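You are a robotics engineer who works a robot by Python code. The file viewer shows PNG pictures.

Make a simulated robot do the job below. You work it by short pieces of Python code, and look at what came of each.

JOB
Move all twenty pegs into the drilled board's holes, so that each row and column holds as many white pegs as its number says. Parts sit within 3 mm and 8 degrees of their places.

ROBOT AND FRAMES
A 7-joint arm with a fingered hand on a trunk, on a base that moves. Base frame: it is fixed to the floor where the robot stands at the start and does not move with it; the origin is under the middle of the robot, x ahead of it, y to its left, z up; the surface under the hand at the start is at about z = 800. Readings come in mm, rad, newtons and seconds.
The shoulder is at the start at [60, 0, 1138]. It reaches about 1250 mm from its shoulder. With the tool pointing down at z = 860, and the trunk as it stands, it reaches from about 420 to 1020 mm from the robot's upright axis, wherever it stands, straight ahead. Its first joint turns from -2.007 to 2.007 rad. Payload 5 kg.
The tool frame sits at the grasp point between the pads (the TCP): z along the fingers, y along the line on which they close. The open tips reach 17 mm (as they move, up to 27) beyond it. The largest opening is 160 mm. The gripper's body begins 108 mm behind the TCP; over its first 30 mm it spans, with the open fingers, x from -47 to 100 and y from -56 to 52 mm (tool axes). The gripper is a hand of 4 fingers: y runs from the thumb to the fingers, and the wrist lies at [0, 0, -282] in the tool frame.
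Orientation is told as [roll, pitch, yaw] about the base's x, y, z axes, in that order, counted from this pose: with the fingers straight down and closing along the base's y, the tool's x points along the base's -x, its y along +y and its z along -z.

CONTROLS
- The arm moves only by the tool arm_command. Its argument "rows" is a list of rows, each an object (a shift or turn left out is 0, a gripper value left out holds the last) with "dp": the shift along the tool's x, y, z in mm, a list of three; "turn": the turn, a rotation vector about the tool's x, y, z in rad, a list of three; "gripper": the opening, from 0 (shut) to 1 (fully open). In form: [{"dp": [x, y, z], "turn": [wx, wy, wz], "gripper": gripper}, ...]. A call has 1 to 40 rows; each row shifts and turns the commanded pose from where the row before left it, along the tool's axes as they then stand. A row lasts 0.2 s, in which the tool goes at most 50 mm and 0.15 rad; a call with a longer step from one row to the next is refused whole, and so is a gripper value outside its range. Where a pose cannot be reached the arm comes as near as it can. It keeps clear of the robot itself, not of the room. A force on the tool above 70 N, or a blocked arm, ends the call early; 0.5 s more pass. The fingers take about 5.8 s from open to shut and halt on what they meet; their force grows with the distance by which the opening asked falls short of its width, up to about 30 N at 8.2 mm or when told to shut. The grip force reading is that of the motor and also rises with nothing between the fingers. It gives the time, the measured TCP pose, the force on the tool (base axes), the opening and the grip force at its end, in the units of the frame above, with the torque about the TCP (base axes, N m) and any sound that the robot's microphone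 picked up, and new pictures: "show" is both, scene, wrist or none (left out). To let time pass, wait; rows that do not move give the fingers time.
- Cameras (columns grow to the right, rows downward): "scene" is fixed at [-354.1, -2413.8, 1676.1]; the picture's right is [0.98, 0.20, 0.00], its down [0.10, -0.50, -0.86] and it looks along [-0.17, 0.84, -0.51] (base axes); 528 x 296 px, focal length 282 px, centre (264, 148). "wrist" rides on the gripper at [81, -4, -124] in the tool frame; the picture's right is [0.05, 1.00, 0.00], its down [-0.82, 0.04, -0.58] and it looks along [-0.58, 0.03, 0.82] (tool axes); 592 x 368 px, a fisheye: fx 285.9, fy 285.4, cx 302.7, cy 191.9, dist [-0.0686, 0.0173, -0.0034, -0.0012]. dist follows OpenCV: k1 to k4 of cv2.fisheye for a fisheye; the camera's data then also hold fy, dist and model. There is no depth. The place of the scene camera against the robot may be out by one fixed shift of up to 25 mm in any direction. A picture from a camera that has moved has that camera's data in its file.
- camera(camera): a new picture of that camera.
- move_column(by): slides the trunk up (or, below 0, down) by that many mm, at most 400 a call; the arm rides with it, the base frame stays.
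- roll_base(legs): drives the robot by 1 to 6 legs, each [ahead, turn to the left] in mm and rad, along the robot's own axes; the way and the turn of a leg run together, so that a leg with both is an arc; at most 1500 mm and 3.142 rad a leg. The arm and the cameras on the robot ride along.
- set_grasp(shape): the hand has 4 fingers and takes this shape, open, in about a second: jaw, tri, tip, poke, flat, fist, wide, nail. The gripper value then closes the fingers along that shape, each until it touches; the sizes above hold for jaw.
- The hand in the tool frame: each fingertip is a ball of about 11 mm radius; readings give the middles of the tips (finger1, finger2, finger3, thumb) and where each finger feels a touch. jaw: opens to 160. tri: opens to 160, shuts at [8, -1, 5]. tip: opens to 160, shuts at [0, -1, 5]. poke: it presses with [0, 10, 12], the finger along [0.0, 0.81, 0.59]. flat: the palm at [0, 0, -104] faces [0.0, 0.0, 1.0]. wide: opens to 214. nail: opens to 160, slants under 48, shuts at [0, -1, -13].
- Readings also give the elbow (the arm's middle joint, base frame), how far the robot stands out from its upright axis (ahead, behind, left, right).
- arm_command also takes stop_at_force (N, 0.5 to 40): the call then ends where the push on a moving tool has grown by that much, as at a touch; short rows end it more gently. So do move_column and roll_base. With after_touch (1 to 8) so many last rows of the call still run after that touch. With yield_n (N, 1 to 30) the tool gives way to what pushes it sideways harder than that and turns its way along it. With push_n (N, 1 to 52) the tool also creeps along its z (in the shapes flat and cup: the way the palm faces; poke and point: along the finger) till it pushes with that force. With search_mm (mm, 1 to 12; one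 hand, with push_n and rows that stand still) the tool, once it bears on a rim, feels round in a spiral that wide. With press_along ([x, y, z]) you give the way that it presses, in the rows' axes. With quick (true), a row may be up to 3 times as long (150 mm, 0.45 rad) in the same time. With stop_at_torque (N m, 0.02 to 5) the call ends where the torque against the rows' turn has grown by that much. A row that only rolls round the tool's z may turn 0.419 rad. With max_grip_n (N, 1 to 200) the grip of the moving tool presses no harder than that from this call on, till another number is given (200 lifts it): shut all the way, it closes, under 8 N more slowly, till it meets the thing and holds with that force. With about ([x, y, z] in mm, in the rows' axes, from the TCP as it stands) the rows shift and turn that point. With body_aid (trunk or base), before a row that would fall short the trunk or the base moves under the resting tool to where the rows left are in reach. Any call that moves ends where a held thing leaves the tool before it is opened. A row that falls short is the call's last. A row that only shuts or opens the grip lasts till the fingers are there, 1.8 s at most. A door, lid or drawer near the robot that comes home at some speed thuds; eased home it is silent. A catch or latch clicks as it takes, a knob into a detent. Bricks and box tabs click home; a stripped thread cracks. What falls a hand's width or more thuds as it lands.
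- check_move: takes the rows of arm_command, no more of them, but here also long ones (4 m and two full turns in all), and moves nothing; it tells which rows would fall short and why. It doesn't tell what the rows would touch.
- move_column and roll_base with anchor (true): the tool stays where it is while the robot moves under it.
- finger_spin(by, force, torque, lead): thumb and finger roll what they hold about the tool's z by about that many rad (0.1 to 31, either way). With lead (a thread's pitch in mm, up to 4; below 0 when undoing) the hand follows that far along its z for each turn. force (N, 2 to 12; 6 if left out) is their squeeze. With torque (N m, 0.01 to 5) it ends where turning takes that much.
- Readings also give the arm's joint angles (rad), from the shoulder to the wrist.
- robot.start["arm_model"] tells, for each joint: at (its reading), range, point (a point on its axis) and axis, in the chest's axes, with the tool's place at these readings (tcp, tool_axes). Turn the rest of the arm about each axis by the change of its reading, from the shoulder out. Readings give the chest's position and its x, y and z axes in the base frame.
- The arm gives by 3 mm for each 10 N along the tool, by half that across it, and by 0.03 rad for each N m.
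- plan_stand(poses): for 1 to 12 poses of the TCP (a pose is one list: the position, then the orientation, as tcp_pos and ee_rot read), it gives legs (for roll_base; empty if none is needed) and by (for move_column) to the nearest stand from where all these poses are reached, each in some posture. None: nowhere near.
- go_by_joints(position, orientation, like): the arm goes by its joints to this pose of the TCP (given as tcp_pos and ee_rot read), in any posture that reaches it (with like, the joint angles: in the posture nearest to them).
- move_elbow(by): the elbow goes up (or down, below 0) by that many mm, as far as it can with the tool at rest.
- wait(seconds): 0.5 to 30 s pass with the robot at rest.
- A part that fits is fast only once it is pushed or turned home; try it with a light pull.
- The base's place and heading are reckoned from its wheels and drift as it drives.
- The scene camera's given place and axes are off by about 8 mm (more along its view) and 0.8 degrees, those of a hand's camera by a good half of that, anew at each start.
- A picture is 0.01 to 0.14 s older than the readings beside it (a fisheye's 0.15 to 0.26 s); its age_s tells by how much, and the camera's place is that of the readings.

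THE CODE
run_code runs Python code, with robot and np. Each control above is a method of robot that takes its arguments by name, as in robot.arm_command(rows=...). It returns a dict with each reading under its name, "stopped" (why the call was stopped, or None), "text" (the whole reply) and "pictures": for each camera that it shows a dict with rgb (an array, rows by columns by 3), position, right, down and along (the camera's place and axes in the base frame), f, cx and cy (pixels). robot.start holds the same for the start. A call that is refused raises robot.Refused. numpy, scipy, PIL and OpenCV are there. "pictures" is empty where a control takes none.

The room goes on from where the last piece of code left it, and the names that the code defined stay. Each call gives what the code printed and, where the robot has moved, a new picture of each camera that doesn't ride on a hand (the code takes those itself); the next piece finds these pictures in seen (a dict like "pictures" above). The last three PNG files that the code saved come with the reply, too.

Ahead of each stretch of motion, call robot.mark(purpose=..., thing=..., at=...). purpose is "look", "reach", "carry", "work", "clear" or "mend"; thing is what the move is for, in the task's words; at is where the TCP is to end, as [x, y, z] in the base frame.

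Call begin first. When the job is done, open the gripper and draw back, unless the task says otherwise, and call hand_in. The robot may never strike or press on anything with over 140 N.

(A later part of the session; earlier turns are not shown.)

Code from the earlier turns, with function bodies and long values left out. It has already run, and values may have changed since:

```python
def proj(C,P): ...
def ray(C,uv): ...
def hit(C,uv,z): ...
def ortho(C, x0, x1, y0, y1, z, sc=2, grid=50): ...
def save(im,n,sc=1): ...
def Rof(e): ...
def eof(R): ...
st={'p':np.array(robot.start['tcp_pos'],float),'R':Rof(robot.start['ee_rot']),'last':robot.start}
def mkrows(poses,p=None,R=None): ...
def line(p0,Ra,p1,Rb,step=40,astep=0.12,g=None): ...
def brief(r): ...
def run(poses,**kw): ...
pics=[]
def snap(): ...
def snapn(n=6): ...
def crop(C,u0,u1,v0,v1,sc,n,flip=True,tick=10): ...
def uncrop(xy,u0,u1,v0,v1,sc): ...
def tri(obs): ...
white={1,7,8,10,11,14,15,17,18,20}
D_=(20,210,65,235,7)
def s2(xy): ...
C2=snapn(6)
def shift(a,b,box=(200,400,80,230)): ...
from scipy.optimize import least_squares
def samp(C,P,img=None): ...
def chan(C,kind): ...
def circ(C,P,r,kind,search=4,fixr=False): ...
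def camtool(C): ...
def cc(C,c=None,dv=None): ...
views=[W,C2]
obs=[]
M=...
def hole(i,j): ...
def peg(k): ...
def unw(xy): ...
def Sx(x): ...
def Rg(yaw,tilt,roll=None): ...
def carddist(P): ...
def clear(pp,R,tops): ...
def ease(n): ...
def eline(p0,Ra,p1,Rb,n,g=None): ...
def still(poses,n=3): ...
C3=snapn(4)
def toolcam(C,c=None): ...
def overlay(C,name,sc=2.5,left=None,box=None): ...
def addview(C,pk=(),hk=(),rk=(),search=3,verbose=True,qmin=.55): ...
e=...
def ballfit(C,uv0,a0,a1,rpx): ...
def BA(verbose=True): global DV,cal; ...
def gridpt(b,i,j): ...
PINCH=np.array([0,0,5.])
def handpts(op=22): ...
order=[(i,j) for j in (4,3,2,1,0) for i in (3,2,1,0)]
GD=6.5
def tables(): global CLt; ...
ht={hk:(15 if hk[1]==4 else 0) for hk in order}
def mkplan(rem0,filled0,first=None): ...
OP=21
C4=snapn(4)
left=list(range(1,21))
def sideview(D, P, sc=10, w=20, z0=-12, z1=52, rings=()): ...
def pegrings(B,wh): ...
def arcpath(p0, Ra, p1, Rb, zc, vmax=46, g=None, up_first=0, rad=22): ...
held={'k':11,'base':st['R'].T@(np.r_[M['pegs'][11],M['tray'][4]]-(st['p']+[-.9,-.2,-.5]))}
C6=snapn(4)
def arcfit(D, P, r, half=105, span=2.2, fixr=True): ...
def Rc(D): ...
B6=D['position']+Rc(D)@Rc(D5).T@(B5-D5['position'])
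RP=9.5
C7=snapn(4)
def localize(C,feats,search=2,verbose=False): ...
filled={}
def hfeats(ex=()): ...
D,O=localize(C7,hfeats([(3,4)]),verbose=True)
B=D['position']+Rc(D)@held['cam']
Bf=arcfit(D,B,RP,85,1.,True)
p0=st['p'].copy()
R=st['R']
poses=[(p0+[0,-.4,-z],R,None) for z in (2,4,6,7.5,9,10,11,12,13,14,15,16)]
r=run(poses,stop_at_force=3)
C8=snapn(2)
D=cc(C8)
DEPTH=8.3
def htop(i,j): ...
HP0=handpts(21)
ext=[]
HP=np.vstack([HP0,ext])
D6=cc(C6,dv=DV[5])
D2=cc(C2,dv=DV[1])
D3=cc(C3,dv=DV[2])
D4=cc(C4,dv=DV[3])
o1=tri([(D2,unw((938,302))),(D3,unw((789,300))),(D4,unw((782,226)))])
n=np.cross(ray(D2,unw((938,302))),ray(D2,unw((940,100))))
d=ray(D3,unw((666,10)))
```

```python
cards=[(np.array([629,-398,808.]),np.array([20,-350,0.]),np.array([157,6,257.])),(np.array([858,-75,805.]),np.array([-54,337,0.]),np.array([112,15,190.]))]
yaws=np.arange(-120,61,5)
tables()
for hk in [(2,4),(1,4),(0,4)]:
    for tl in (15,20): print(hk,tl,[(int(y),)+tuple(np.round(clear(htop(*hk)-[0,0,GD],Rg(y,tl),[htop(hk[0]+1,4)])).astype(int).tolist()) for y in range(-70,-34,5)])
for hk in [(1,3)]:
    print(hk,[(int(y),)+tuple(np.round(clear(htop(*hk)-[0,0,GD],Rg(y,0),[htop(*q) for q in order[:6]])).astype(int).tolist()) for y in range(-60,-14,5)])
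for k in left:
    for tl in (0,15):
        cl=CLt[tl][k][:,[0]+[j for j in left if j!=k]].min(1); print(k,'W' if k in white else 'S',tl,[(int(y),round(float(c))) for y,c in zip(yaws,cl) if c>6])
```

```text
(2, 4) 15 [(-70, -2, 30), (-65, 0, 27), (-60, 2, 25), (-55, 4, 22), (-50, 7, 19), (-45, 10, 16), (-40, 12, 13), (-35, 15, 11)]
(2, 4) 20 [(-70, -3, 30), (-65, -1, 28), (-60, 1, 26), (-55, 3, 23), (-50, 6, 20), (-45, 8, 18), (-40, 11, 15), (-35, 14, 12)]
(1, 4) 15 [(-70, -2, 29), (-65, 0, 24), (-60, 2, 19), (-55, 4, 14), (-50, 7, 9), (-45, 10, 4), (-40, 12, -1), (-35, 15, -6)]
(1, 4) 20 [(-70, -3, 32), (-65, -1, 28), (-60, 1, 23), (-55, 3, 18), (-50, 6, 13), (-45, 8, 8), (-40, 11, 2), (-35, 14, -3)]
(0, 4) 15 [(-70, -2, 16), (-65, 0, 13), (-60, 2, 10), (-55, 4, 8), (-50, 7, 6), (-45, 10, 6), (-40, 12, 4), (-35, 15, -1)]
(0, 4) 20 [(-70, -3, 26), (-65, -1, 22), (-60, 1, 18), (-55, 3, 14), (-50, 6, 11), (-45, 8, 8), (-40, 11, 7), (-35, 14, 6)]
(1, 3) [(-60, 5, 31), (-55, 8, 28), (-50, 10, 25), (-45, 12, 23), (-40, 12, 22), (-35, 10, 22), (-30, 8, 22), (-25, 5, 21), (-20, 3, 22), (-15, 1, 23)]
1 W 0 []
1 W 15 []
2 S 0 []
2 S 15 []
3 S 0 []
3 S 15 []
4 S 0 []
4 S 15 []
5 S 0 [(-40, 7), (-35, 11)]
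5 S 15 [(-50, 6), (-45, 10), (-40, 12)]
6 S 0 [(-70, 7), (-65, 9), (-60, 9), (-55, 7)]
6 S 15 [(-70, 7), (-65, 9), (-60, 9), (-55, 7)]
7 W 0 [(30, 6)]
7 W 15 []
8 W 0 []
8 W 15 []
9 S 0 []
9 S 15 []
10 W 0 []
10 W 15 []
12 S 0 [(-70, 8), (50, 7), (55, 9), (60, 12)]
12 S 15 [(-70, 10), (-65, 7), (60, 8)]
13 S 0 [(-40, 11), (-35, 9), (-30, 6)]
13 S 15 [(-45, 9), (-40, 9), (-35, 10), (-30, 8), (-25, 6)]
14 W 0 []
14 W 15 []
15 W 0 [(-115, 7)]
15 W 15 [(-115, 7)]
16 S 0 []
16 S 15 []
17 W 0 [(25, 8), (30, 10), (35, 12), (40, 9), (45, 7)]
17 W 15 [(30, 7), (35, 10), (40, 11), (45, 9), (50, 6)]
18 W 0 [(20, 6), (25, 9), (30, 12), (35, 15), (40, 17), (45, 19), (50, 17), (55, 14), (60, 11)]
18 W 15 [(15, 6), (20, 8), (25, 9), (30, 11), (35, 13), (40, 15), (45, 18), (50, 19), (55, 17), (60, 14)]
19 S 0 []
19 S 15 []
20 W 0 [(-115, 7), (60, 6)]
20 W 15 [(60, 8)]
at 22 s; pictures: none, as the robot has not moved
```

```python
hy={hk:-42 for hk in order}; hy[(2,4)]=-46; hy[(1,4)]=-58; hy[(0,4)]=-75
HH={(a,b):clear(htop(*a)-[0,0,GD],Rg(hy[a],ht[a]),[htop(*b)])[0] for a in order for b in order if a!=b}
c,plan=mkplan(left,list(filled)); print(c)
for s in plan: print(s,peg(s[0]).round(),round(clear(htop(*s[3])-[0,0,GD],Rg(hy[s[3]],ht[s[3]]),[])[1]))
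```

```text
124.34975020547299
(12, -70, 10.0, (0, 4), 68) [624. 168. 855.] 20
(8, -115, 5.0, (1, 4), 10) [695.  78. 855.] 17
(2, -40, 5.8, (2, 4), 9) [733. 112. 855.] 17
(13, -40, 11.0, (3, 3), 14) [640. 124. 855.] 70
(19, -40, 15.2, (2, 3), 12) [596.  24. 855.] 40
(5, -35, 11.1, (0, 3), 12) [744. -14. 855.] 25
(1, -15, 12.3, (1, 3), 12) [731. 148. 855.] 22
(7, -65, 12.4, (3, 2), 14) [692. 126. 855.] 102
(18, -50, 12.8, (2, 2), 12) [591.  85. 855.] 79
(17, -40, 11.4, (1, 2), 12) [598. 131. 855.] 69
(14, -35, 10.0, (0, 2), 12) [646.  83. 855.] 69
(6, -40, 20.9, (3, 1), 14) [699. 162. 855.] 139
(4, 25, 11.4, (2, 1), 12) [731.  43. 855.] 109
(3, -20, 14.8, (1, 1), 12) [745.  79. 855.] 76
(16, -40, 8.8, (0, 1), 12) [658.  -9. 855.] 52
(10, -40, 23.6, (3, 0), 14) [700.  -1. 855.] 135
(15, -10, 11.2, (1, 0), 12) [646.  28. 855.] 55
(9, -40, 34.6, (2, 0), 12) [685.  45. 855.] 94
(20, -40, 118.6, (0, 0), 12) [611. -12. 855.] 17
at 22 s; pictures: none, as the robot has not moved
```

```python
cl7=[1,2,3,4,7,8,9]
for k in cl7:
    for tl in (-10,0,15):
        o=[]
        for y in range(-130,111,5):
            a,b=clear(peg(k)-[0,0,GD],Rg(y,tl),[peg(j) for j in cl7 if j!=k])
            if a>5 and b>8: o.append((y,round(a),round(b)))
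        print(k,'W' if k in white else 'S',tl,o)
```

```text
1 W -10 [(-130, 7, 19), (-125, 10, 14), (-120, 12, 9), (50, 7, 70), (55, 9, 67), (60, 11, 65), (65, 13, 62), (70, 15, 60), (75, 15, 59), (80, 12, 58), (85, 10, 57), (90, 7, 57)]
1 W 0 [(-130, 8, 13), (-125, 10, 9), (50, 7, 74), (55, 9, 73), (60, 11, 70), (65, 13, 67), (70, 15, 65), (75, 14, 63), (80, 11, 61), (85, 8, 59), (90, 6, 59)]
1 W 15 [(55, 7, 73), (60, 10, 72), (65, 12, 71), (70, 14, 69), (75, 11, 66), (80, 8, 64), (85, 5, 61)]
2 S -10 [(105, 5, 61), (110, 8, 63)]
2 S 0 [(105, 7, 61), (110, 7, 61)]
2 S 15 [(100, 7, 59), (105, 6, 59)]
3 S -10 [(65, 6, 59), (70, 8, 57), (75, 5, 56)]
3 S 0 [(60, 5, 67), (65, 7, 64), (70, 6, 61)]
3 S 15 [(60, 6, 69), (65, 5, 68), (110, 7, 53)]
4 S -10 []
4 S 0 [(-60, 7, 9)]
4 S 15 [(110, 6, 70)]
7 W -10 [(25, 6, 118), (30, 8, 116), (35, 5, 114)]
7 W 0 [(-30, 6, 51), (-25, 6, 57), (30, 6, 118), (35, 7, 117)]
7 W 15 [(-35, 6, 54), (-30, 8, 60), (-25, 9, 65), (-20, 7, 70), (35, 5, 117), (40, 7, 115)]
8 W -10 [(-105, 5, 40), (65, 5, 103)]
8 W 0 [(-110, 6, 38), (70, 5, 105)]
8 W 15 [(-115, 5, 34)]
9 S -10 [(-130, 12, 72), (-125, 10, 67), (-120, 7, 62), (-60, 6, 44), (30, 6, 133), (35, 9, 131), (40, 11, 130), (45, 10, 126), (50, 7, 123)]
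9 S 0 [(-130, 11, 66), (-125, 8, 61), (-120, 5, 57), (-65, 6, 47), (30, 7, 137), (35, 9, 135), (40, 11, 133), (45, 12, 131), (50, 9, 128), (55, 7, 126)]
9 S 15 [(-130, 8, 58), (-70, 6, 52), (25, 6, 139), (30, 7, 137), (35, 9, 136), (40, 11, 134), (45, 13, 132), (50, 11, 131), (55, 9, 129), (60, 6, 127)]
at 22 s; pictures: none, as the robot has not moved
```

```python
ht={hk:15 for hk in order}; hy.update({hk:-40 for hk in order if hk[1]<4}); hy[(0,0)]=-32
CLt[0]=CLt[15]
HH={(a,b):clear(htop(*a)-[0,0,GD],Rg(hy[a],ht[a]),[htop(*b)])[0] for a in order for b in order if a!=b}
c,plan=mkplan(left,list(filled)); print(c)
rem=set(left)
for s in plan:
    rem-={s[0]}; print(s,peg(s[0]).round(),np.round(clear(htop(*s[3])-[0,0,GD],Rg(hy[s[3]],ht[s[3]]),[peg(j) for j in rem])))
```

```text
117.62912427800921
(12, -70, 10.0, (0, 4), 68) [624. 168. 855.] [214.  20.]
(8, -115, 5.0, (1, 4), 10) [695.  78. 855.] [227.  17.]
(6, -60, 8.9, (2, 4), 9) [699. 162. 855.] [206.  17.]
(13, -35, 9.9, (3, 3), 15) [640. 124. 855.] [161.  72.]
(19, -40, 16.5, (2, 3), 12) [596.  24. 855.] [154.  57.]
(7, -25, 10.9, (1, 3), 12) [692. 126. 855.] [153.  45.]
(2, -40, 5.8, (0, 3), 12) [733. 112. 855.] [165.  46.]
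(1, -30, 14.1, (3, 2), 15) [731. 148. 855.] [115. 115.]
(18, -50, 11.7, (2, 2), 12) [591.  85. 855.] [108. 100.]
(20, -20, 9.6, (1, 2), 12) [611. -12. 855.] [107.  92.]
(15, -30, 9.1, (0, 2), 12) [646.  28. 855.] [123.  75.]
(5, -40, 12.0, (3, 1), 15) [744. -14. 855.] [ 68. 152.]
(9, -40, 11.9, (2, 1), 12) [685.  45. 855.] [ 75. 114.]
(4, 25, 12.1, (1, 1), 12) [731.  43. 855.] [94. 79.]
(3, -30, 10.8, (0, 1), 12) [745.  79. 855.] [122.  51.]
(17, -40, 51.5, (3, 0), 15) [598. 131. 855.] [ 23. 144.]
(14, -40, 58.0, (1, 0), 12) [646.  83. 855.] [58. 64.]
(16, -40, 11.6, (2, 0), 12) [658.  -9. 855.] [ 30. 104.]
(10, -30, 60.5, (0, 0), 11) [700.  -1. 855.] [99. 32.]
at 22 s; pictures: none, as the robot has not moved
```

```python
head=[(12,-70,0,(0,4),0),(6,-60,0,(3,3),0),(17,-55,0,(1,4),0),(13,-42,0,(2,4),0)]
c,pl=mkplan([k for k in left if k not in (12,6,17,13)],list(filled)+[s[3] for s in head]); plan=head+pl; print(c,plan)
def obst(ex=None): return [peg(j) for j in left if j!=ex]+[htop(*h) for h in filled if h!=ex]
def pathclear(poses,obs_,hp=None):
    global HP
    keep=HP
    if hp is not None: HP=hp
    pts=[(st['p'],st['R'])]+[q[:2] for q in poses]; out=[]
    for a,b in zip(pts[:-1],pts[1:]):
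        for t in (.33,.66,1): out.append(clear(a[0]*(1-t)+b[0]*t+b[1]@PINCH,b[1],obs_))
    HP=keep
    return np.min(out,0).round(1)
def resync(r,k=.4): st['p']=st['p']+k*(np.array(r['tcp_pos'])-st['p'])
def tfeats(ex=None): return [(('p',k),peg(k),6.25,'top') for k in left if k!=ex and k in white]+[(('r',i,j),gridpt(M['tray'],i,j),13.1,'red') for i in range(4) for j in range(5)]
def release(hk):
    robot.mark(purpose='clear',thing=('white' if filled[hk] in white else 'silver')+' peg',at=list(map(float,st['p'])))
    r=run([(st['p'],st['R'],OP/160),(st['p'],st['R'],None)]); resync(r); print(r['fingertips'],r.get('touch')); return r
def reach(k,yaw,frm):
    R=Rg(yaw,15); p=peg(k)-[0,0,GD]-R@PINCH
    poses=arcpath(st['p'],st['R'],p,R,p[2]+46,rad=20)
    c=pathclear(poses,[peg(j) for j in left if j!=k]+[htop(*h) for h in filled if h!=frm],HP0); print('path clear',c,len(poses)); assert c[0]>3.5 and c[1]>7
    robot.mark(purpose='reach',thing=('white' if k in white else 'silver')+' peg',at=list(map(float,p)))
    return poses
r=release((3,4))
assert r['opening']>17
poses=reach(12,-70,(3,4)); r=run(still(poses,2)); print(st['p']); resync(r)
C=snapn(3); D,O=localize(C,tfeats(12),verbose=True)
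def intool(D,P):
    T=toolcam(D); return T['position']+Rc(T)@Rc(D).T@(P-D['position'])
print('grasp pt in tool',intool(D,peg(12)-[0,0,GD]),r['fingertips'])
overlay(C,'w.png',left=left)
```

```text
102.20833742688778 [(12, -70, 0, (0, 4), 0), (6, -60, 0, (3, 3), 0), (17, -55, 0, (1, 4), 0), (13, -42, 0, (2, 4), 0), (5, -40, 12.0, (2, 3), 12), (18, -35, 15.3, (1, 3), 12), (9, 60, 6.4, (0, 3), 12), (1, 60, 9.8, (3, 2), 15), (14, -40, 10.5, (2, 2), 12), (7, -40, 16.3, (1, 2), 12), (8, -20, 13.1, (0, 2), 12), (19, -40, 16.5, (3, 1), 15), (2, -35, 10.2, (2, 1), 12), (4, 25, 12.1, (1, 1), 12), (3, -30, 10.8, (0, 1), 12), (16, -40, 11.6, (2, 0), 12), (10, -40, 40.6, (3, 0), 15), (20, -15, 12.5, (0, 0), 11), (15, -40, 91.5, (1, 0), 12)]
t 24.3 tcp [628.6, -347.0, 847.2] rot [0.056, -0.267, -0.785] F [0.4, 0.0, 0.0] open 19.9 ff 0.0 stop None
[[30.1, 124.0, -14.3], [0.2, 20.8, 7.0], [-30.6, 124.1, -13.7], [0.2, -23.3, 3.9]] None
path clear [10.  33.9] 19
t 28.6 tcp [623.8, 170.7, 852.3] rot [0.058, -0.268, -1.222] F [0.3, 0.2, -0.6] open 19.9 ff 0.1 stop None
[623.4257605  169.41558556 853.16371835]
loc 9 [-0.1656 -0.1954 -0.7126 -0.0004  0.0009  0.0005] res 0.43
grasp pt in tool [-0.90450075 -1.26435073  3.36039728] [[30.2, 125.1, -15.1], [0.2, 20.8, 7.0], [-29.7, 125.6, -15.0], [0.2, -23.3, 3.9]]
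at 29 s; pictures: scene, w.png
```

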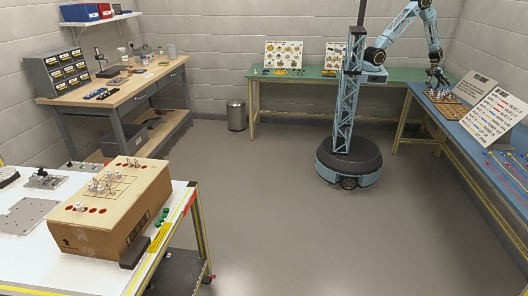

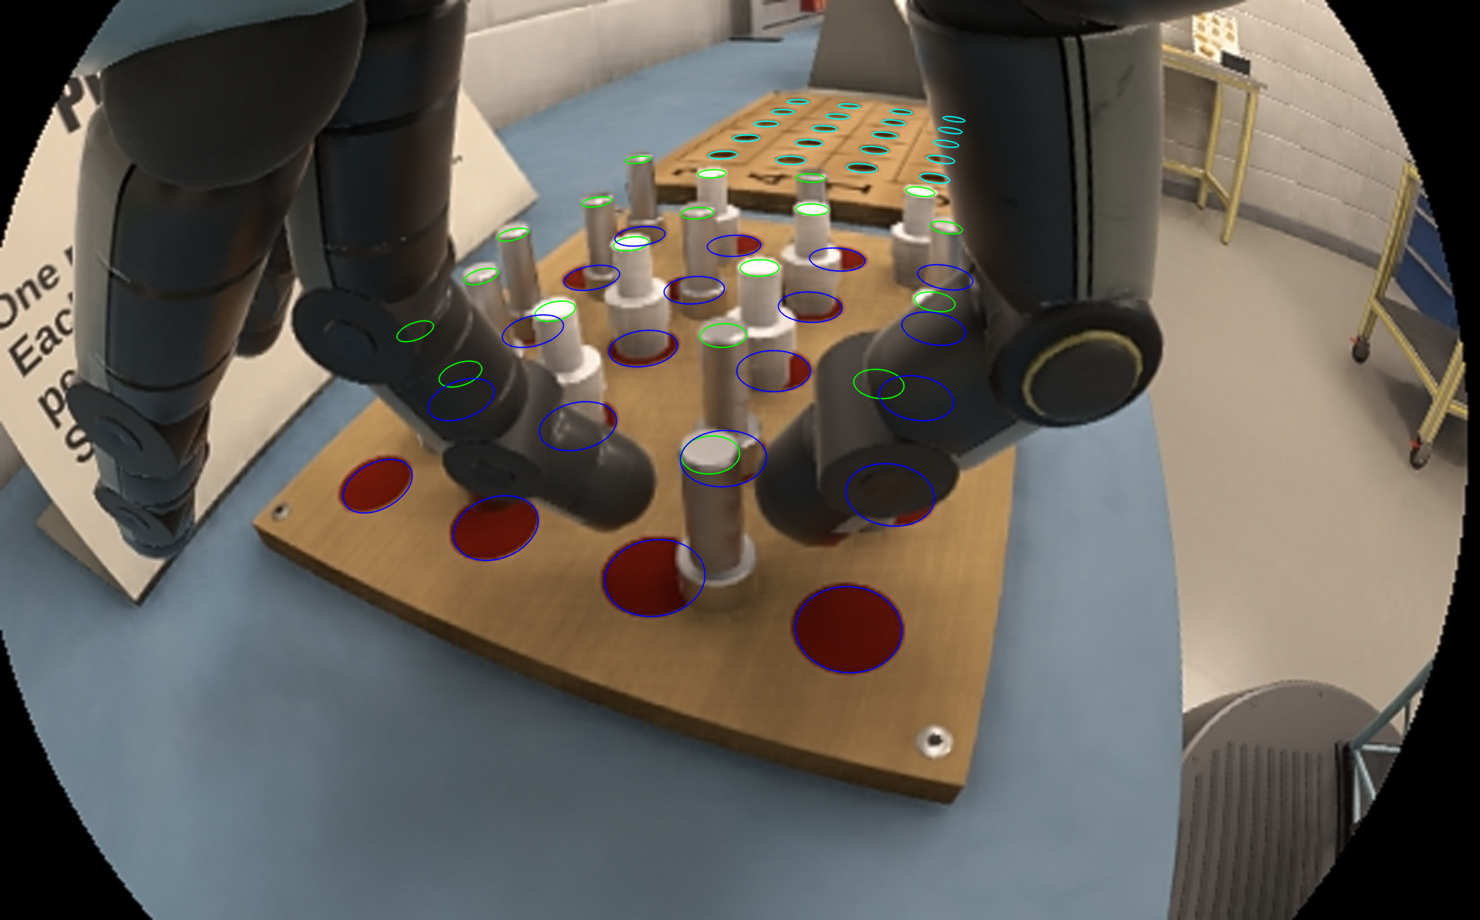

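```python
def addO(C,O):
    vi=len(views); views.append(C)
    for key,P0,uv in O: obs.append((vi,key,uv))
GF=5
def centre(D,k):
    e=intool(D,peg(k)-[0,0,GD])-PINCH; d=st['R']@e; d[2]=0 if abs(d[2])<2 else d[2]
    print('centring',d.round(2)); assert np.linalg.norm(d)<4
    return d
def grasp(k,d):
    p=st['p']+d;R=st['R']
    poses=([(p,R,None)] if np.linalg.norm(d)>.7 else []); p=poses[0][0] if poses else st['p']
    r=run(poses+[(p,R,0.0),(p,R,None),(p,R,None)],max_grip_n=GF); print(r['fingertips'],r.get('touch'))
    assert 7<r['opening']<13 and r['finger_force']>2.5
    return r
def pegfit(D,B,k):
    if k in white:
        o=arcfit(D,B,9.55,85,2.5,True); return o[0],o[2],o[3]
    o=arcfit(D,B+[0,0,10],9.6,100,2.5,True); return o[0]-[0,0,10],o[2],o[3]
def carry(k,hk,hover=5):
    R=Rg(hy[hk],15); p=hole(*hk)+[0,0,hover]-R@held['base']
    poses=arcpath(st['p'],st['R'],p,R,st['p'][2]+66,rad=20)
    c=pathclear(poses,obst(k)); print('path clear',c,len(poses)); assert c[0]>3.5 and c[1]>7
    hp=np.array([np.r_[held['base']+R.T@np.array([0,0,z]),rr] for z,rr in ((5,12),(15,12))]); c=pathclear(poses,obst(k),hp); print('peg clear',c); assert c[0]>7
    robot.mark(purpose='carry',thing=('white' if k in white else 'silver')+' peg',at=list(map(float,p-[0,0,hover+DEPTH])))
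    r=run(still(poses,3)); left.remove(k); assert r['stopped'] is None
    return r
def aim(k,hk):
    C=snapn(3); D,O=localize(C,hfeats([hk])+(tfeats() if hk[1]<2 else []),verbose=True)
    B=D['position']+Rc(D)@held['cam']; Bf,e,m=pegfit(D,B,k); H=hole(*hk)
    Tp=circ(D,B+[0,0,42.3],6.2,'top',2)
    print('pred',(B-H).round(2),'fit',(Bf-H).round(2),round(e,2),round(m),'top',(Tp[0]-B)[:2].round(2),np.round(Tp[1:],2))
    rings=[(Bf,RP,(0,255,0)),(H,10,(0,255,255))]+([] if k in white else [(Bf+[0,0,10],9.6,(255,0,255))])
    im=np.hstack([sideview(D,H,z0=-22,z1=58,sc=8,w=18),sideview(D,H,z0=-22,z1=58,sc=8,w=18,rings=rings)])
    return C,D,O,B,Bf,im
addO(C,O)
d=centre(D,12); r=grasp(12,d)
C=snapn(3); D,O=localize(C,tfeats(12),verbose=True)
B=np.r_[M['pegs'][12],M['tray'][4]]; Bf,e,m=pegfit(D,B,12); print(Bf-B,e,m)
held={'k':12,'cam':Rc(D).T@(Bf-D['position']),'base':st['R'].T@(Bf-st['p'])}; print(held,intool(D,Bf))
im0=sideview(D,B,z0=-22,z1=58,sc=8,w=18,rings=[(Bf,RP,(0,255,0)),(Bf+[0,0,10],9.6,(255,0,255))])
r=carry(12,(0,4)); print(r['fingertips'])
C,D,O,B,Bf,im=aim(12,(0,4)); save(np.hstack([im0,im]),'a.png'); overlay(C,'w.png',left=[])
```

```text
centring [-1.11 -0.9   0.  ]
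t 30.3 tcp [623.1, 169.4, 851.6] rot [0.058, -0.268, -1.222] F [0.6, 0.7, 0.4] open 5.9 ff 5.5 stop None
[[30.0, 110.2, -2.1], [-0.1, 15.1, 7.4], [-30.4, 109.3, -2.8], [0.9, -15.8, 3.7]] [None, [-0.2, 6.8, 5.4], None, [-0.3, -5.8, 4.2]]
Traceback (most recent call last):
  File "code33", line 37, in <module>
    d=centre(D,12); r=grasp(12,d)
                      ~~~~~^^^^^^
  File "code33", line 14, in grasp
    assert 7<r['opening']<13 and r['finger_force']>2.5
           ^^^^^^^^^^^^^^^^^^^^^^^^^^^^^^^^^^^^^^^^^^^
AssertionError
at 30 s; pictures: scene
```

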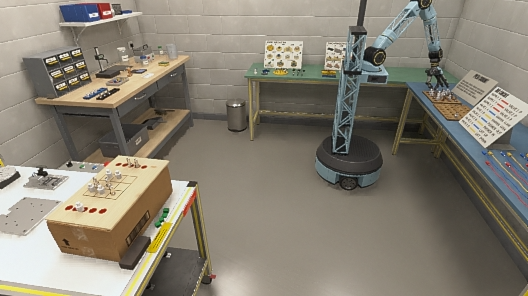

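```python
C=snapn(3); D,O=localize(C,tfeats(12),verbose=True)
B=np.r_[M['pegs'][12],M['tray'][4]]; Bf,e,m=pegfit(D,B,12); print(Bf-B,e,m)
im0=sideview(D,B,z0=-22,z1=58,sc=10,w=35,rings=[(Bf,RP,(0,255,0)),(Bf+[0,0,10],9.6,(255,0,255)),(peg(12),6.2,(0,255,0))]); 
Dp=localize(views[-1],tfeats(12))[0]
save(np.hstack([sideview(Dp,B,z0=-22,z1=58,sc=10,w=35),im0]),'a.png')
```

```text
loc 8 [ 0.2463  0.4437 -0.3324  0.0001 -0.      0.0003] res 0.4
[ 0.1586936  -0.50295974  0.        ] 0.21596386380506338 69.18187
at 30 s; pictures: a.png
```

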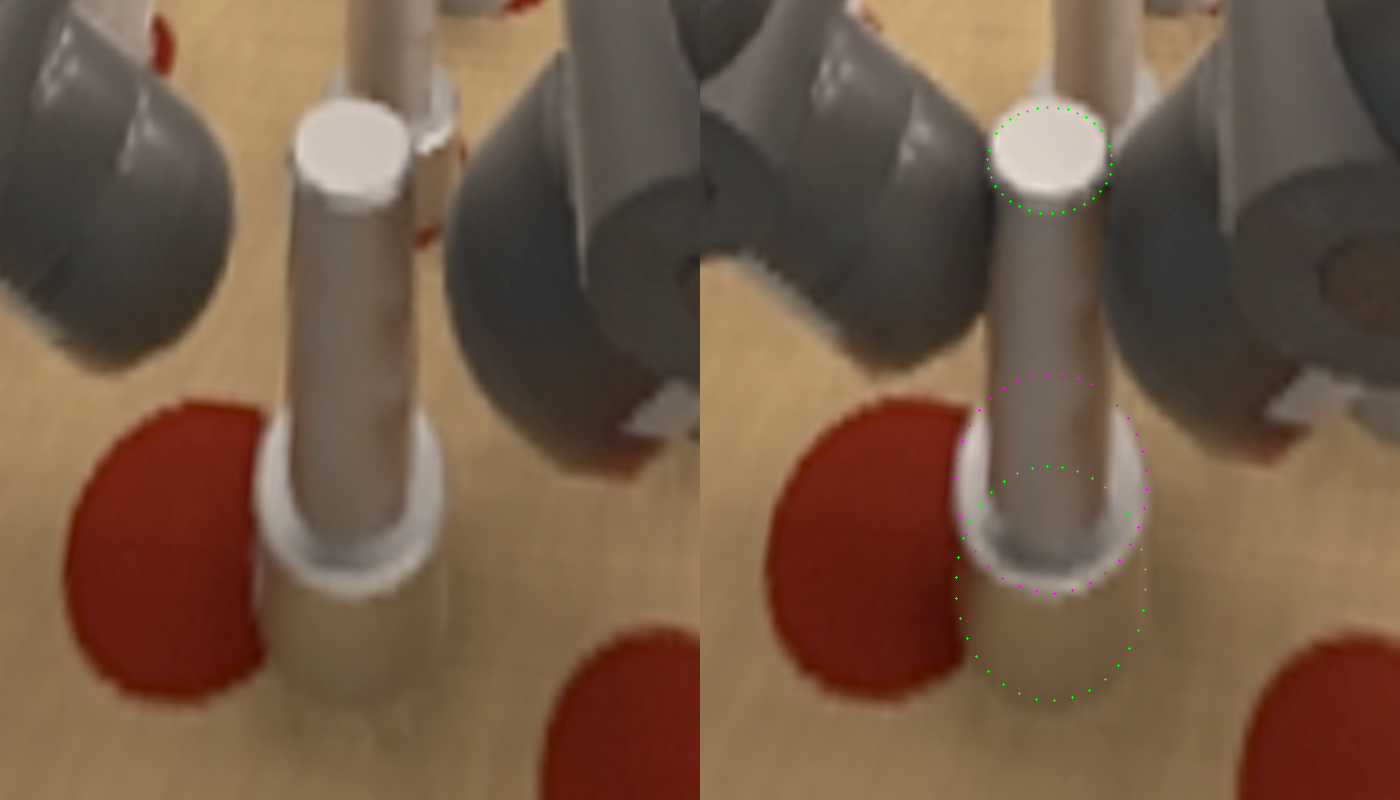

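```python
held={'k':12,'cam':Rc(D).T@(Bf-D['position']),'base':st['R'].T@(Bf-st['p'])}; print(held,intool(D,Bf))
held['base']=intool(D,Bf)
im0=sideview(D,B,z0=-22,z1=58,sc=8,w=18,rings=[(Bf,RP,(0,255,0)),(Bf+[0,0,10],9.6,(255,0,255))])
r=carry(12,(0,4),6); print(r['fingertips'],st['p'])
C,D,O,B,Bf,im=aim(12,(0,4)); save(np.hstack([im0,im]),'a.png'); overlay(C,'w.png',left=[])
```

```text
{'k': 12, 'cam': array([  2.46904217, -35.63645366, 172.65000511]), 'base': array([ 8.68683062, -0.959442  , 39.31313043])} [ 8.93468016 -1.62336776 37.82079907]
path clear [ 9.6 19.6] 20
peg clear [16.6 87.7]
t 35.0 tcp [770.8, -343.5, 860.9] rot [0.055, -0.264, -1.305] F [0.1, 0.6, -0.1] open 6.0 ff 4.4 stop None
[[30.3, 100.4, 1.9], [-0.1, 15.1, 7.4], [-30.2, 101.2, 2.1], [0.9, -15.8, 3.7]] [ 770.09395268 -341.52695605  859.47145439]
loc 6 [-0.7131  0.4569  0.4408  0.0002  0.0003 -0.0005] res 0.24
pred [-1.22 -2.58  5.78] fit [-0.78 -2.68  5.78] 0.17 95 top [ 0.77 -0.72] [5.85 0.58 0.2 ]
at 35 s; pictures: scene, a.png, w.png
```

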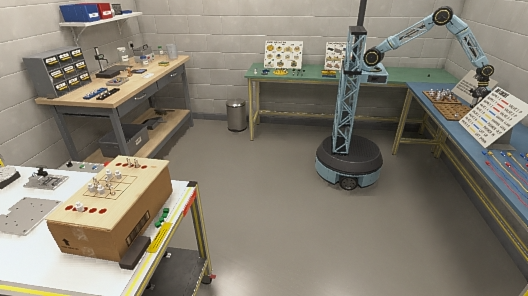

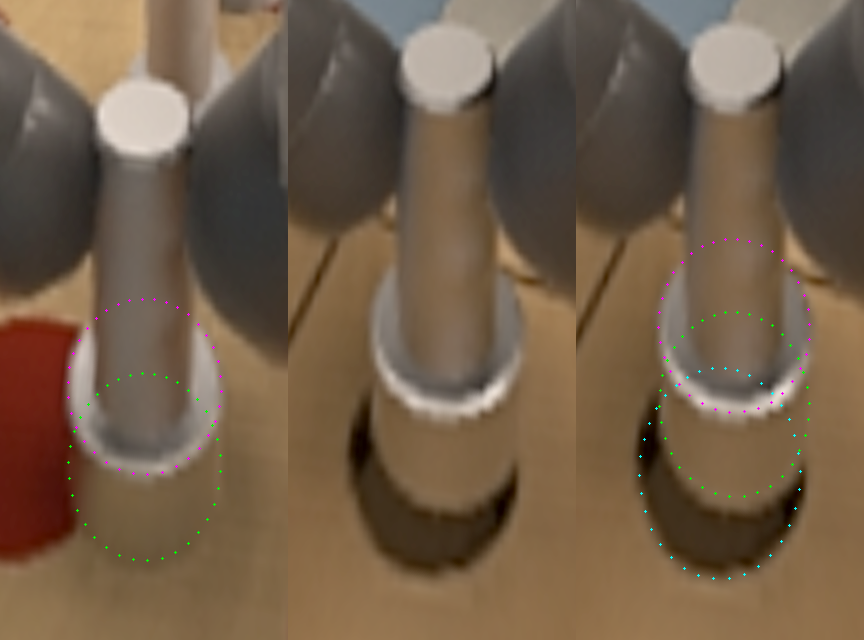

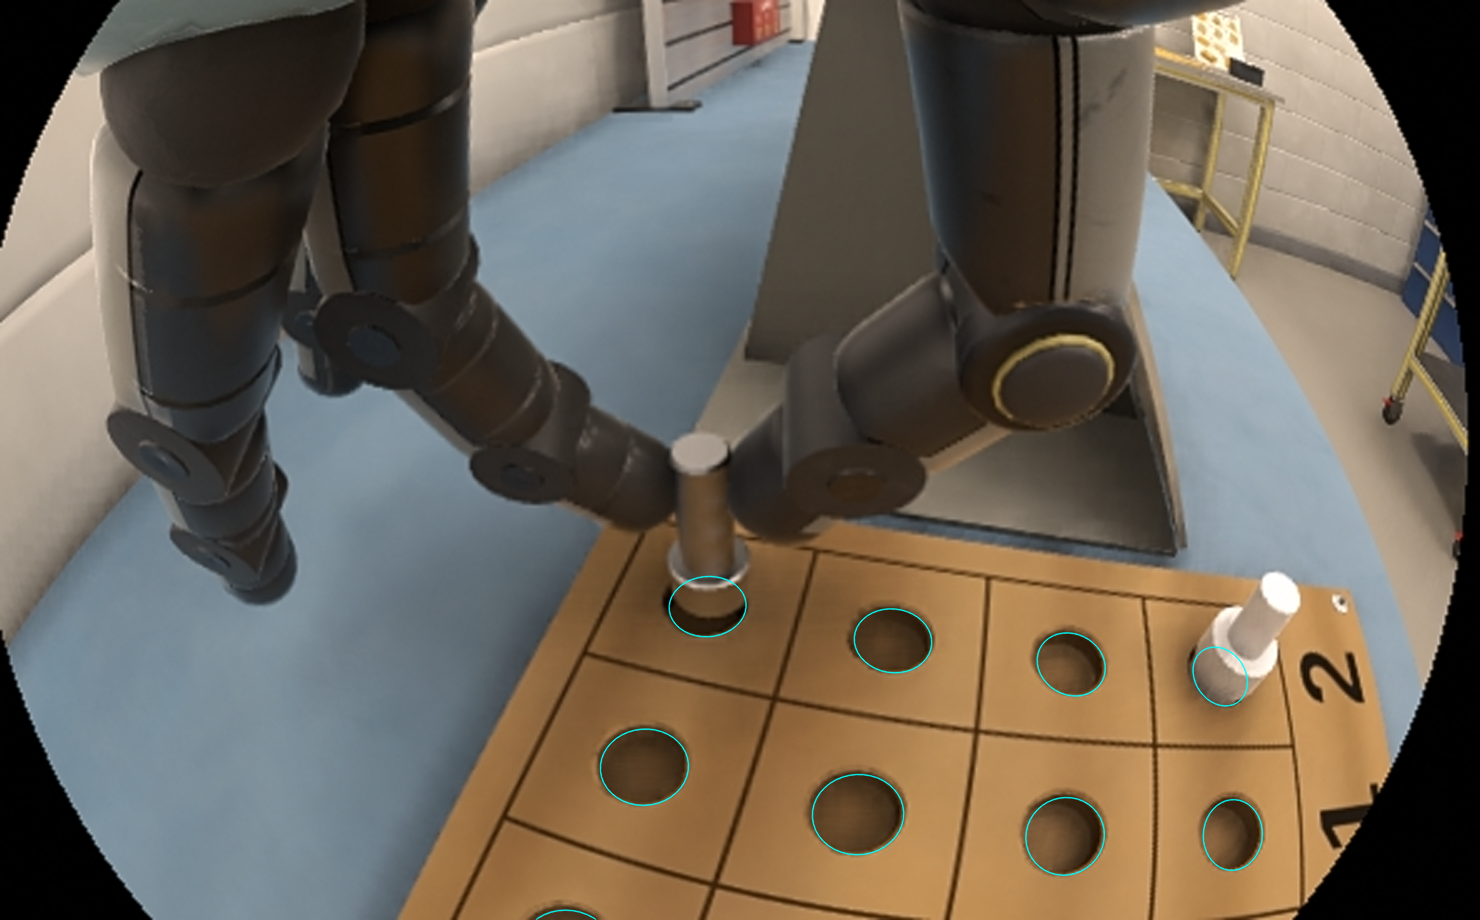

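```python
def toward(D,P):
    d=D['position']-P; d[2]=0; return d/np.linalg.norm(d)
H=hole(0,4); u=toward(D,H)
print(arcfit(D,Bf+1.5*u,9.5,75,1,False)); o=arcfit(D,Bf+1.5*u,9.5,75,1,True); print(o[0]-H,o[1:],(o[0]-Bf)@u)
oh=arcfit(D,H,10,90,.6,False); print('hole',oh[0]-H,oh[1:])
addO(C,O)
def insert(k,hk,Bf):
    H=hole(*hk); d=H-Bf; h=-d[2]; p0=st['p'].copy(); R=st['R']; z0=st['last']['tcp_pos'][2]
    assert np.linalg.norm(d[:2])<5 and 2<h<10
    zs=[h*.3,h*.55,h-.5,h+2.5,h+5.5,h+8,h+10,h+11.5,h+13]
    poses=[(p0+[d[0],d[1],-z],R,None) for z in zs]
    r=run(poses,stop_at_force=3)
    zm=r['tcp_pos'][2]
    if r['stopped']: st['p']=np.r_[st['p'][:2],zm-.3]
    print('sunk',round(z0-zm-h,1),r['fingertips'],r.get('touch'))
    return r,z0-zm-h
r,sunk=insert(12,(0,4),o[0])
def seat(k,hk):
    C=snapn(2); D,O=localize(C,hfeats([hk])+(tfeats() if hk[1]<2 else [])); H=hole(*hk)
    T=circ(D,htop(*hk),6.1,'top',4); print('top offset',(T[0]-H)[:2].round(1),'toward cam',round((T[0]-H)@toward(D,H),1),np.round(T[1:],2))
    return sideview(D,H,z0=-22,z1=58,sc=8,w=18,rings=[(H,10,(0,255,255)),(htop(*hk),6.2,(0,255,0))]),np.linalg.norm((T[0]-H)[:2])
im,e=seat(12,(0,4)); save(im,'a.png')
```

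```text
(array([ 769.53144271, -344.5925795 ,  820.37489886]), np.float64(9.902970127662098), np.float64(0.07662456298691112), np.float32(52.40684))
[-1.5103912  -1.62227237  5.77768298] (np.float64(9.500373525639082), np.float64(0.09434513900867891), np.float32(52.08789)) 1.2590510761930949
hole [ 0.16485034 -0.83631265  0.        ] (np.float64(10.586377282837221), np.float64(0.07690378223784311), np.float32(58.880894))
t 36.7 tcp [772.0, -340.8, 852.6] rot [0.055, -0.264, -1.305] F [-0.7, 0.2, -0.2] open 6.4 ff 4.8 stop stopped in row 6: the force on the tool changed by as much as was asked; the commanded pose now lies on the row's line, as far along as the tool got
sunk 2.5 [[30.3, 100.4, 1.9], [-0.1, 14.6, 6.0], [-30.2, 101.2, 2.1], [0.9, -15.8, 3.7]] [None, [-0.1, 5.8, 5.5], None, [0.1, -6.5, 4.9]]
top offset [ 3.3 -4.5] toward cam -5.5 [5.57 0.12 0.51]
at 37 s; pictures: scene, a.png
```

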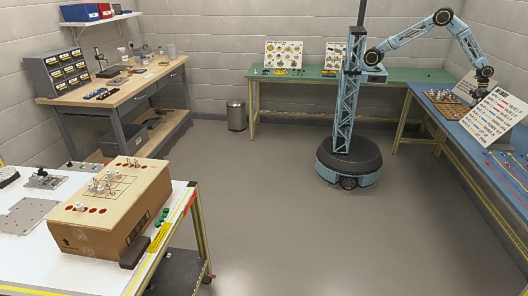

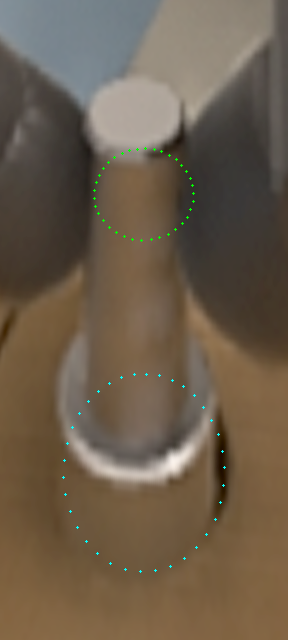

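```python
C=snapn(4); D,O=localize(C,hfeats([(0,4)]),verbose=True); B=D['position']+Rc(D)@held['cam']; Bf,e,m=pegfit(D,B,12); u=toward(D,H)
print(B-H,Bf-H,Bf+1.26*u-H,u)
save(np.hstack([sideview(D,H,z0=-22,z1=28,sc=16,w=18),sideview(D,H,z0=-22,z1=28,sc=16,w=18,rings=[(H,10.2,(0,255,255)),(Bf+1.26*u,9.5,(0,255,0))])]),'a.png')
print(st['last']['text'])
```

```text
loc 6 [-0.5339  0.0663 -0.6136  0.0005  0.0001 -0.0002] res 0.45
[ 0.97168285  0.00118685 -0.8207485 ] [ 1.26446174  0.00248404 -0.8207485 ] [ 0.78622041  1.16819637 -0.8207485 ] [-0.37955661  0.92516851  0.        ]
clock: 36.7
tcp_pos: [772.0, -340.8, 852.6]
ee_rot: [0.055, -0.264, -1.305]
ft_force: [-0.7, 0.2, -0.2]
moment: [-0.01, -0.01, -0.01]
opening: 6.4
finger_force: 4.8
shape: tip
fingertips: [[30.3, 100.4, 1.9], [-0.1, 14.6, 6.0], [-30.2, 101.2, 2.1], [0.9, -15.8, 3.7]]
touch: [-, [-0.1, 5.8, 5.5], -, [0.1, -6.5, 4.9]]
joint angles: [0.372, 0.827, -0.016, 1.604, -0.33, 0.527, -0.384]
elbow: [428.1, -143.8, 1444.3]
joints allow a turn about the tool's z of: [4.363, -3.142]
trunk travel left (down, up): [-493.0, 497.0]
robot x, y, heading: [1.7, -0.5, 0.001]
stands out: [893.0, 310.0, 350.0, 366.0]
chest position: [0.1, 0.5, 1139.1]
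chest axes: [[1.0, 0.0, -0.0002], [0.0, 1.0, 0.0001], [0.0002, -0.0001, 1.0]]
stopped in row 6: the force on the tool changed by as much as was asked; the commanded pose now lies on the row's line, as far along as the tool got
at 37 s; pictures: a.png
```

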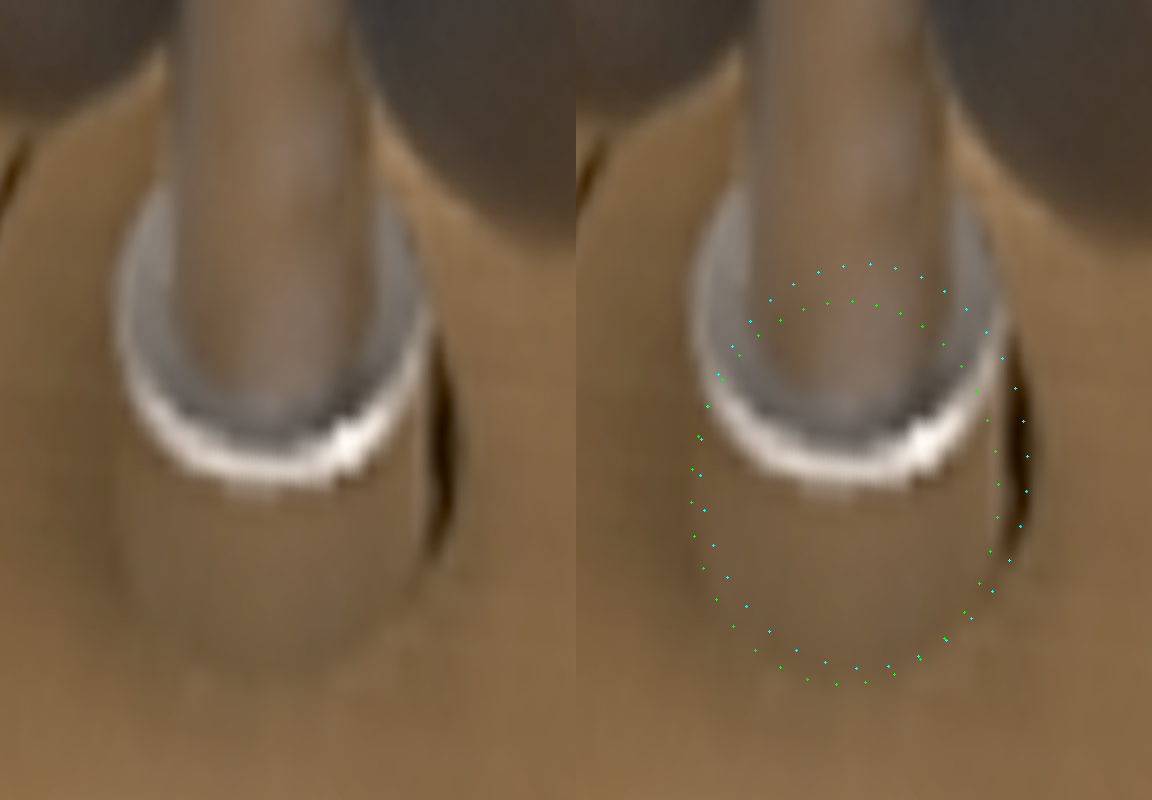

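```python
def retry(k,hk,d):
    p0=st['p'].copy();R=st['R']; z0=st['last']['tcp_pos'][2]
    robot.mark(purpose='mend',thing=('white' if k in white else 'silver')+' peg',at=list(map(float,p0+[d[0],d[1],-8])))
    r=run([(p0+[0,0,2.5],R,None),(p0+[d[0],d[1],3],R,None)])
    r=run([(p0+[d[0],d[1],-z],R,None) for z in (-1,1.5,4,6,8,9.5,11)],stop_at_force=3)
    zm=r['tcp_pos'][2]
    if r['stopped']: st['p']=np.r_[st['p'][:2],zm-.3]
    print('went down',round(z0-zm,1),r['chest position']); return r
r=retry(12,(0,4),[-1.05,-.9])
im,e=seat(12,(0,4)); save(im,'a.png')
```

```text
t 37.3 tcp [770.9, -340.7, 854.5] rot [0.055, -0.264, -1.305] F [-0.1, 0.2, 0.5] open 6.4 ff 5.7 stop None
t 38.7 tcp [770.4, -340.5, 851.9] rot [0.055, -0.264, -1.305] F [-0.7, 0.2, 1.2] open 6.3 ff 4.9 stop stopped in row 4: the force on the tool changed by as much as was asked; the commanded pose now lies on the row's line, as far along as the tool got
went down 0.7 [-0.0, 0.6, 1139.2]
top offset [-2.3  3.5] toward cam 4.1 [5.6  0.17 0.27]
at 39 s; pictures: scene, a.png
```

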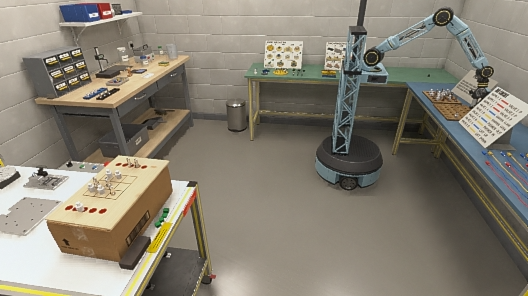

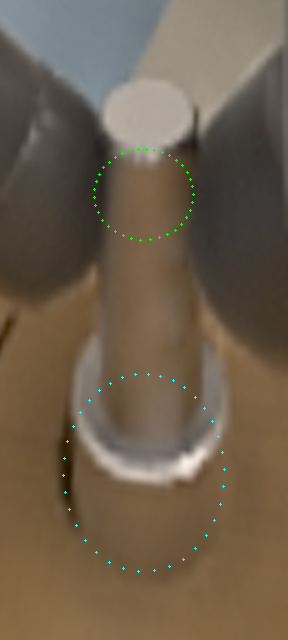

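```python
def rimlook(k,hk):
    H=hole(*hk); C=snapn(4); D,O=localize(C,hfeats([hk])+(tfeats() if hk[1]<2 else []),verbose=True); B=D['position']+Rc(D)@held['cam']; print('pred',B-H); B[2]=H[2]; Bf,e,m=pegfit(D,B,k); u=toward(D,H)
    if k not in white: Bf=Bf+1.26*u
    print(Bf-H,u)
    save(np.hstack([sideview(D,H,z0=-22,z1=28,sc=16,w=18),sideview(D,H,z0=-22,z1=28,sc=16,w=18,rings=[(H,10.2,(0,255,255)),(Bf,9.5,(0,255,0))])]),'a.png'); return Bf-H
off=rimlook(12,(0,4)); print(st['last']['text'],st['p'])
```

```text
loc 6 [-1.1069 -0.9679 -0.086  -0.0001  0.0005 -0.    ] res 0.36
pred [-0.28401938 -1.22899135 -1.9116046 ]
[-1.21514515  1.15518213  0.        ] [-0.39519577  0.91859692  0.        ]
clock: 38.7
tcp_pos: [770.4, -340.5, 851.9]
ee_rot: [0.055, -0.264, -1.305]
ft_force: [-0.7, 0.2, 1.2]
moment: [-0.01, -0.01, -0.01]
opening: 6.3
finger_force: 4.9
shape: tip
fingertips: [[30.3, 100.4, 1.9], [0.1, 15.1, 6.8], [-30.2, 101.2, 2.1], [0.9, -15.8, 3.7]]
touch: [-, [0.2, 6.3, 6.0], -, [-0.3, -5.6, 5.4]]
joint angles: [0.374, 0.827, -0.017, 1.606, -0.33, 0.524, -0.386]
elbow: [431.8, -146.6, 1446.3]
joints allow a turn about the tool's z of: [4.363, -3.142]
trunk travel left (down, up): [-493.0, 497.0]
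robot x, y, heading: [1.7, -0.5, 0.001]
stands out: [892.0, 310.0, 350.0, 367.0]
chest position: [-0.0, 0.6, 1139.2]
chest axes: [[1.0, 0.0, -0.0001], [0.0, 1.0, 0.0], [0.0001, 0.0, 1.0]]
stopped in row 4: the force on the tool changed by as much as was asked; the commanded pose now lies on the row's line, as far along as the tool got [ 770.55434388 -340.80468369  851.6       ]
at 39 s; pictures: a.png
```

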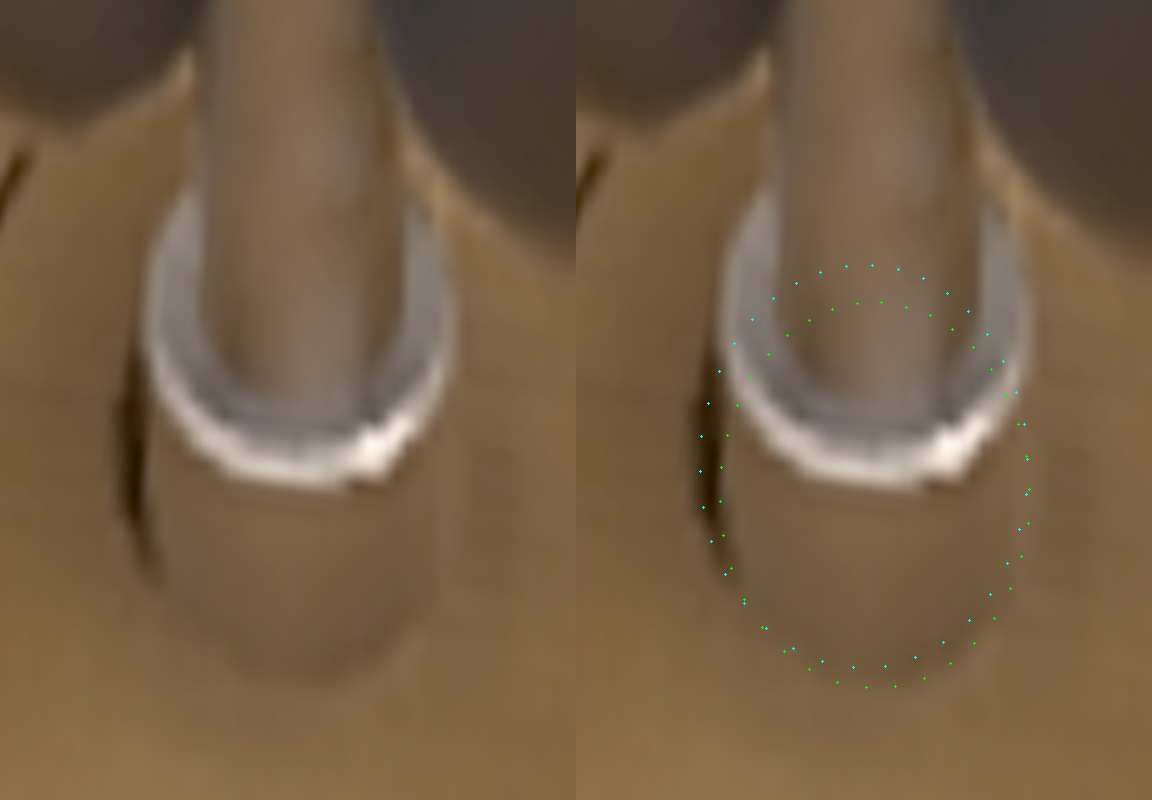

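```python
for Cx in (C7,pics[-1],pics[-3]):
    fs=[(('h',i,j),hole(i,j),9.7,'hole') for i in range(4) for j in range(5) if (i,j) not in [(3,4),(0,4)]]
    addO(Cx,localize(Cx,fs)[1])
BA()
off=rimlook(12,(0,4))
```

```text
cal [-2.6524 -3.3335  1.2809  0.0007  0.0005  0.0035] sd [0.4764 0.3971 0.8551 0.0009 0.0011 0.001 ] tool res [ 0.2  0.1  1.3 -0.6]
board [ 764.253 -155.846    0.042   46.962  813.663] [0.57 0.62 0.   0.09 0.82] ztop 854.45 tray [740.776 175.962   0.041  48.193 812.419  50.063] rms 0.6
[[ 0.0345  0.0384 -0.0476  0.0013  0.0001  0.0001]
 [ 0.5648 -0.1685  0.1633 -0.0003 -0.001   0.0001]
 [-0.1621  0.041  -0.9894  0.0015  0.0008  0.0004]
 [-0.8012  0.4     0.106   0.0002  0.0005 -0.0009]
 [ 0.2214 -0.1072  0.4695 -0.0012 -0.0007 -0.0001]
 [-0.2782 -0.3324  0.6288 -0.0007 -0.0006 -0.0005]
 [ 0.0046 -0.0252 -0.4193 -0.0002  0.0005  0.0005]
 [-0.0333  0.4456  0.5355  0.0002  0.0001 -0.0003]
 [ 0.7177  0.2265 -0.2629  0.0002  0.0005 -0.0005]
 [-0.3609 -0.8865  0.0326 -0.0004  0.0005  0.0001]
 [ 0.1154  0.1002 -0.4363  0.0006 -0.0004  0.0002]]
loc 6 [-0.3855 -0.9331  0.03   -0.0002  0.0003  0.0001] res 0.33
pred [-0.44371368 -0.96320809 -1.58941033]
[-1.26726757  1.18826535  0.        ] [-0.39439971  0.91893899  0.        ]
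at 39 s; pictures: a.png
```

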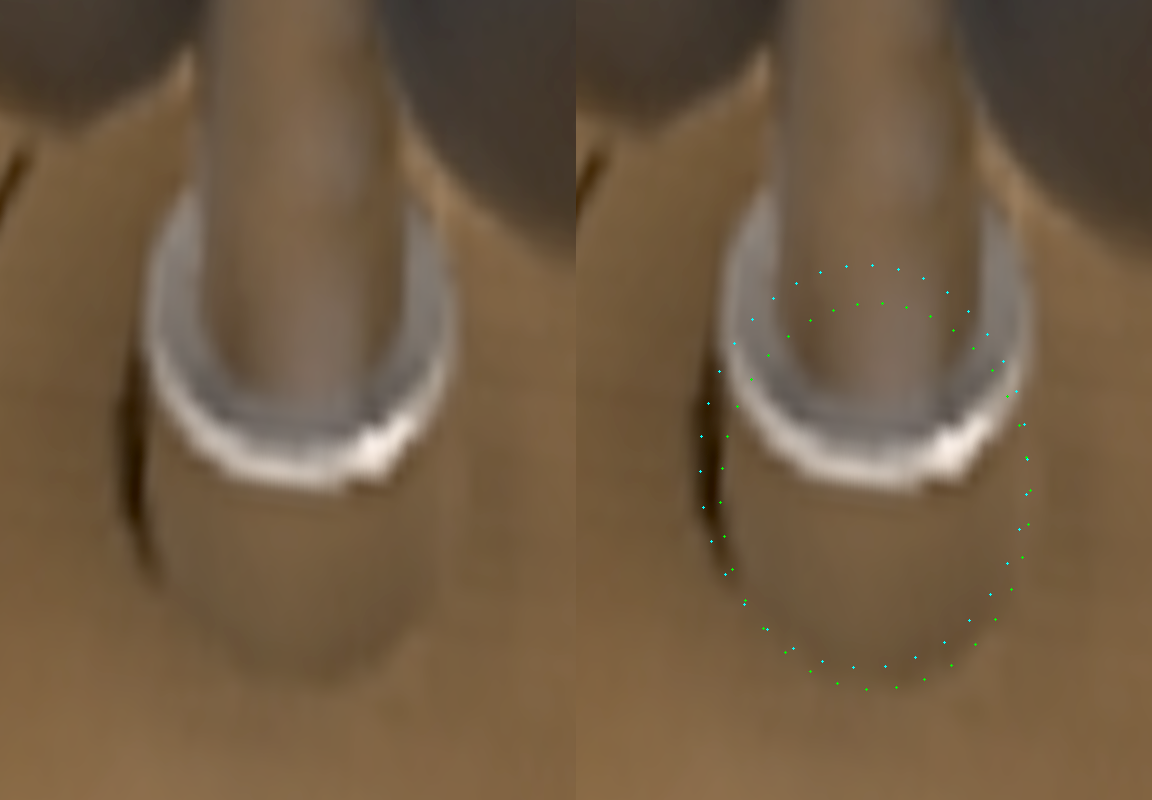

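```python
H=hole(0,4); C=pics[-1]; D,O=localize(C,hfeats([(0,4)])); print(held['cam']); held['cam']=Rc(D).T@(H+off-D['position']); print(held['cam'])
def pegfit(D,B,k):
    if k in white:
        o=arcfit(D,B,9.55,85,2.5,True); return o[0],o[2],o[3]
    o=arcfit(D,B+[0,0,11.5],9.55,100,1.5,True); return o[0]-[0,0,11.5],o[2],o[3]
p0=st['p'].copy();R=st['R']
r=run(still([(p0+[0,0,3],R,None),(p0+[-off[0],-off[1],3.5],R,None)],3)); print(st['p'],r['chest position'])
C,D,O,B,Bf,im=aim(12,(0,4)); save(im,'a.png',1.5); o=arcfit(D,Bf,9.5,75,.5,True); print(o[0]-H,o[1:])
```

```text
[  2.46904217 -35.63645366 172.65000511]
[  2.44189563 -35.86575251 169.8607419 ]
t 39.9 tcp [771.5, -342.8, 855.9] rot [0.055, -0.264, -1.305] F [-0.6, 0.8, -0.8] open 6.0 ff 5.0 stop None
[ 771.82161145 -341.99294904  855.1       ] [-0.0, 0.5, 1139.2]
loc 6 [ 0.8282 -0.9517  0.9611 -0.0005 -0.0002  0.0005] res 0.33
pred [-0.83 -0.26  3.52] fit [-0.97 -0.23  3.52] 0.18 79 top [ 1.58 -2.57] [5.92 0.38 0.37]
[-1.20638258 -0.11564305  3.51885272] (np.float64(9.501050311136048), np.float64(0.15967151094086152), np.float32(50.718758))
at 40 s; pictures: scene, a.png
```

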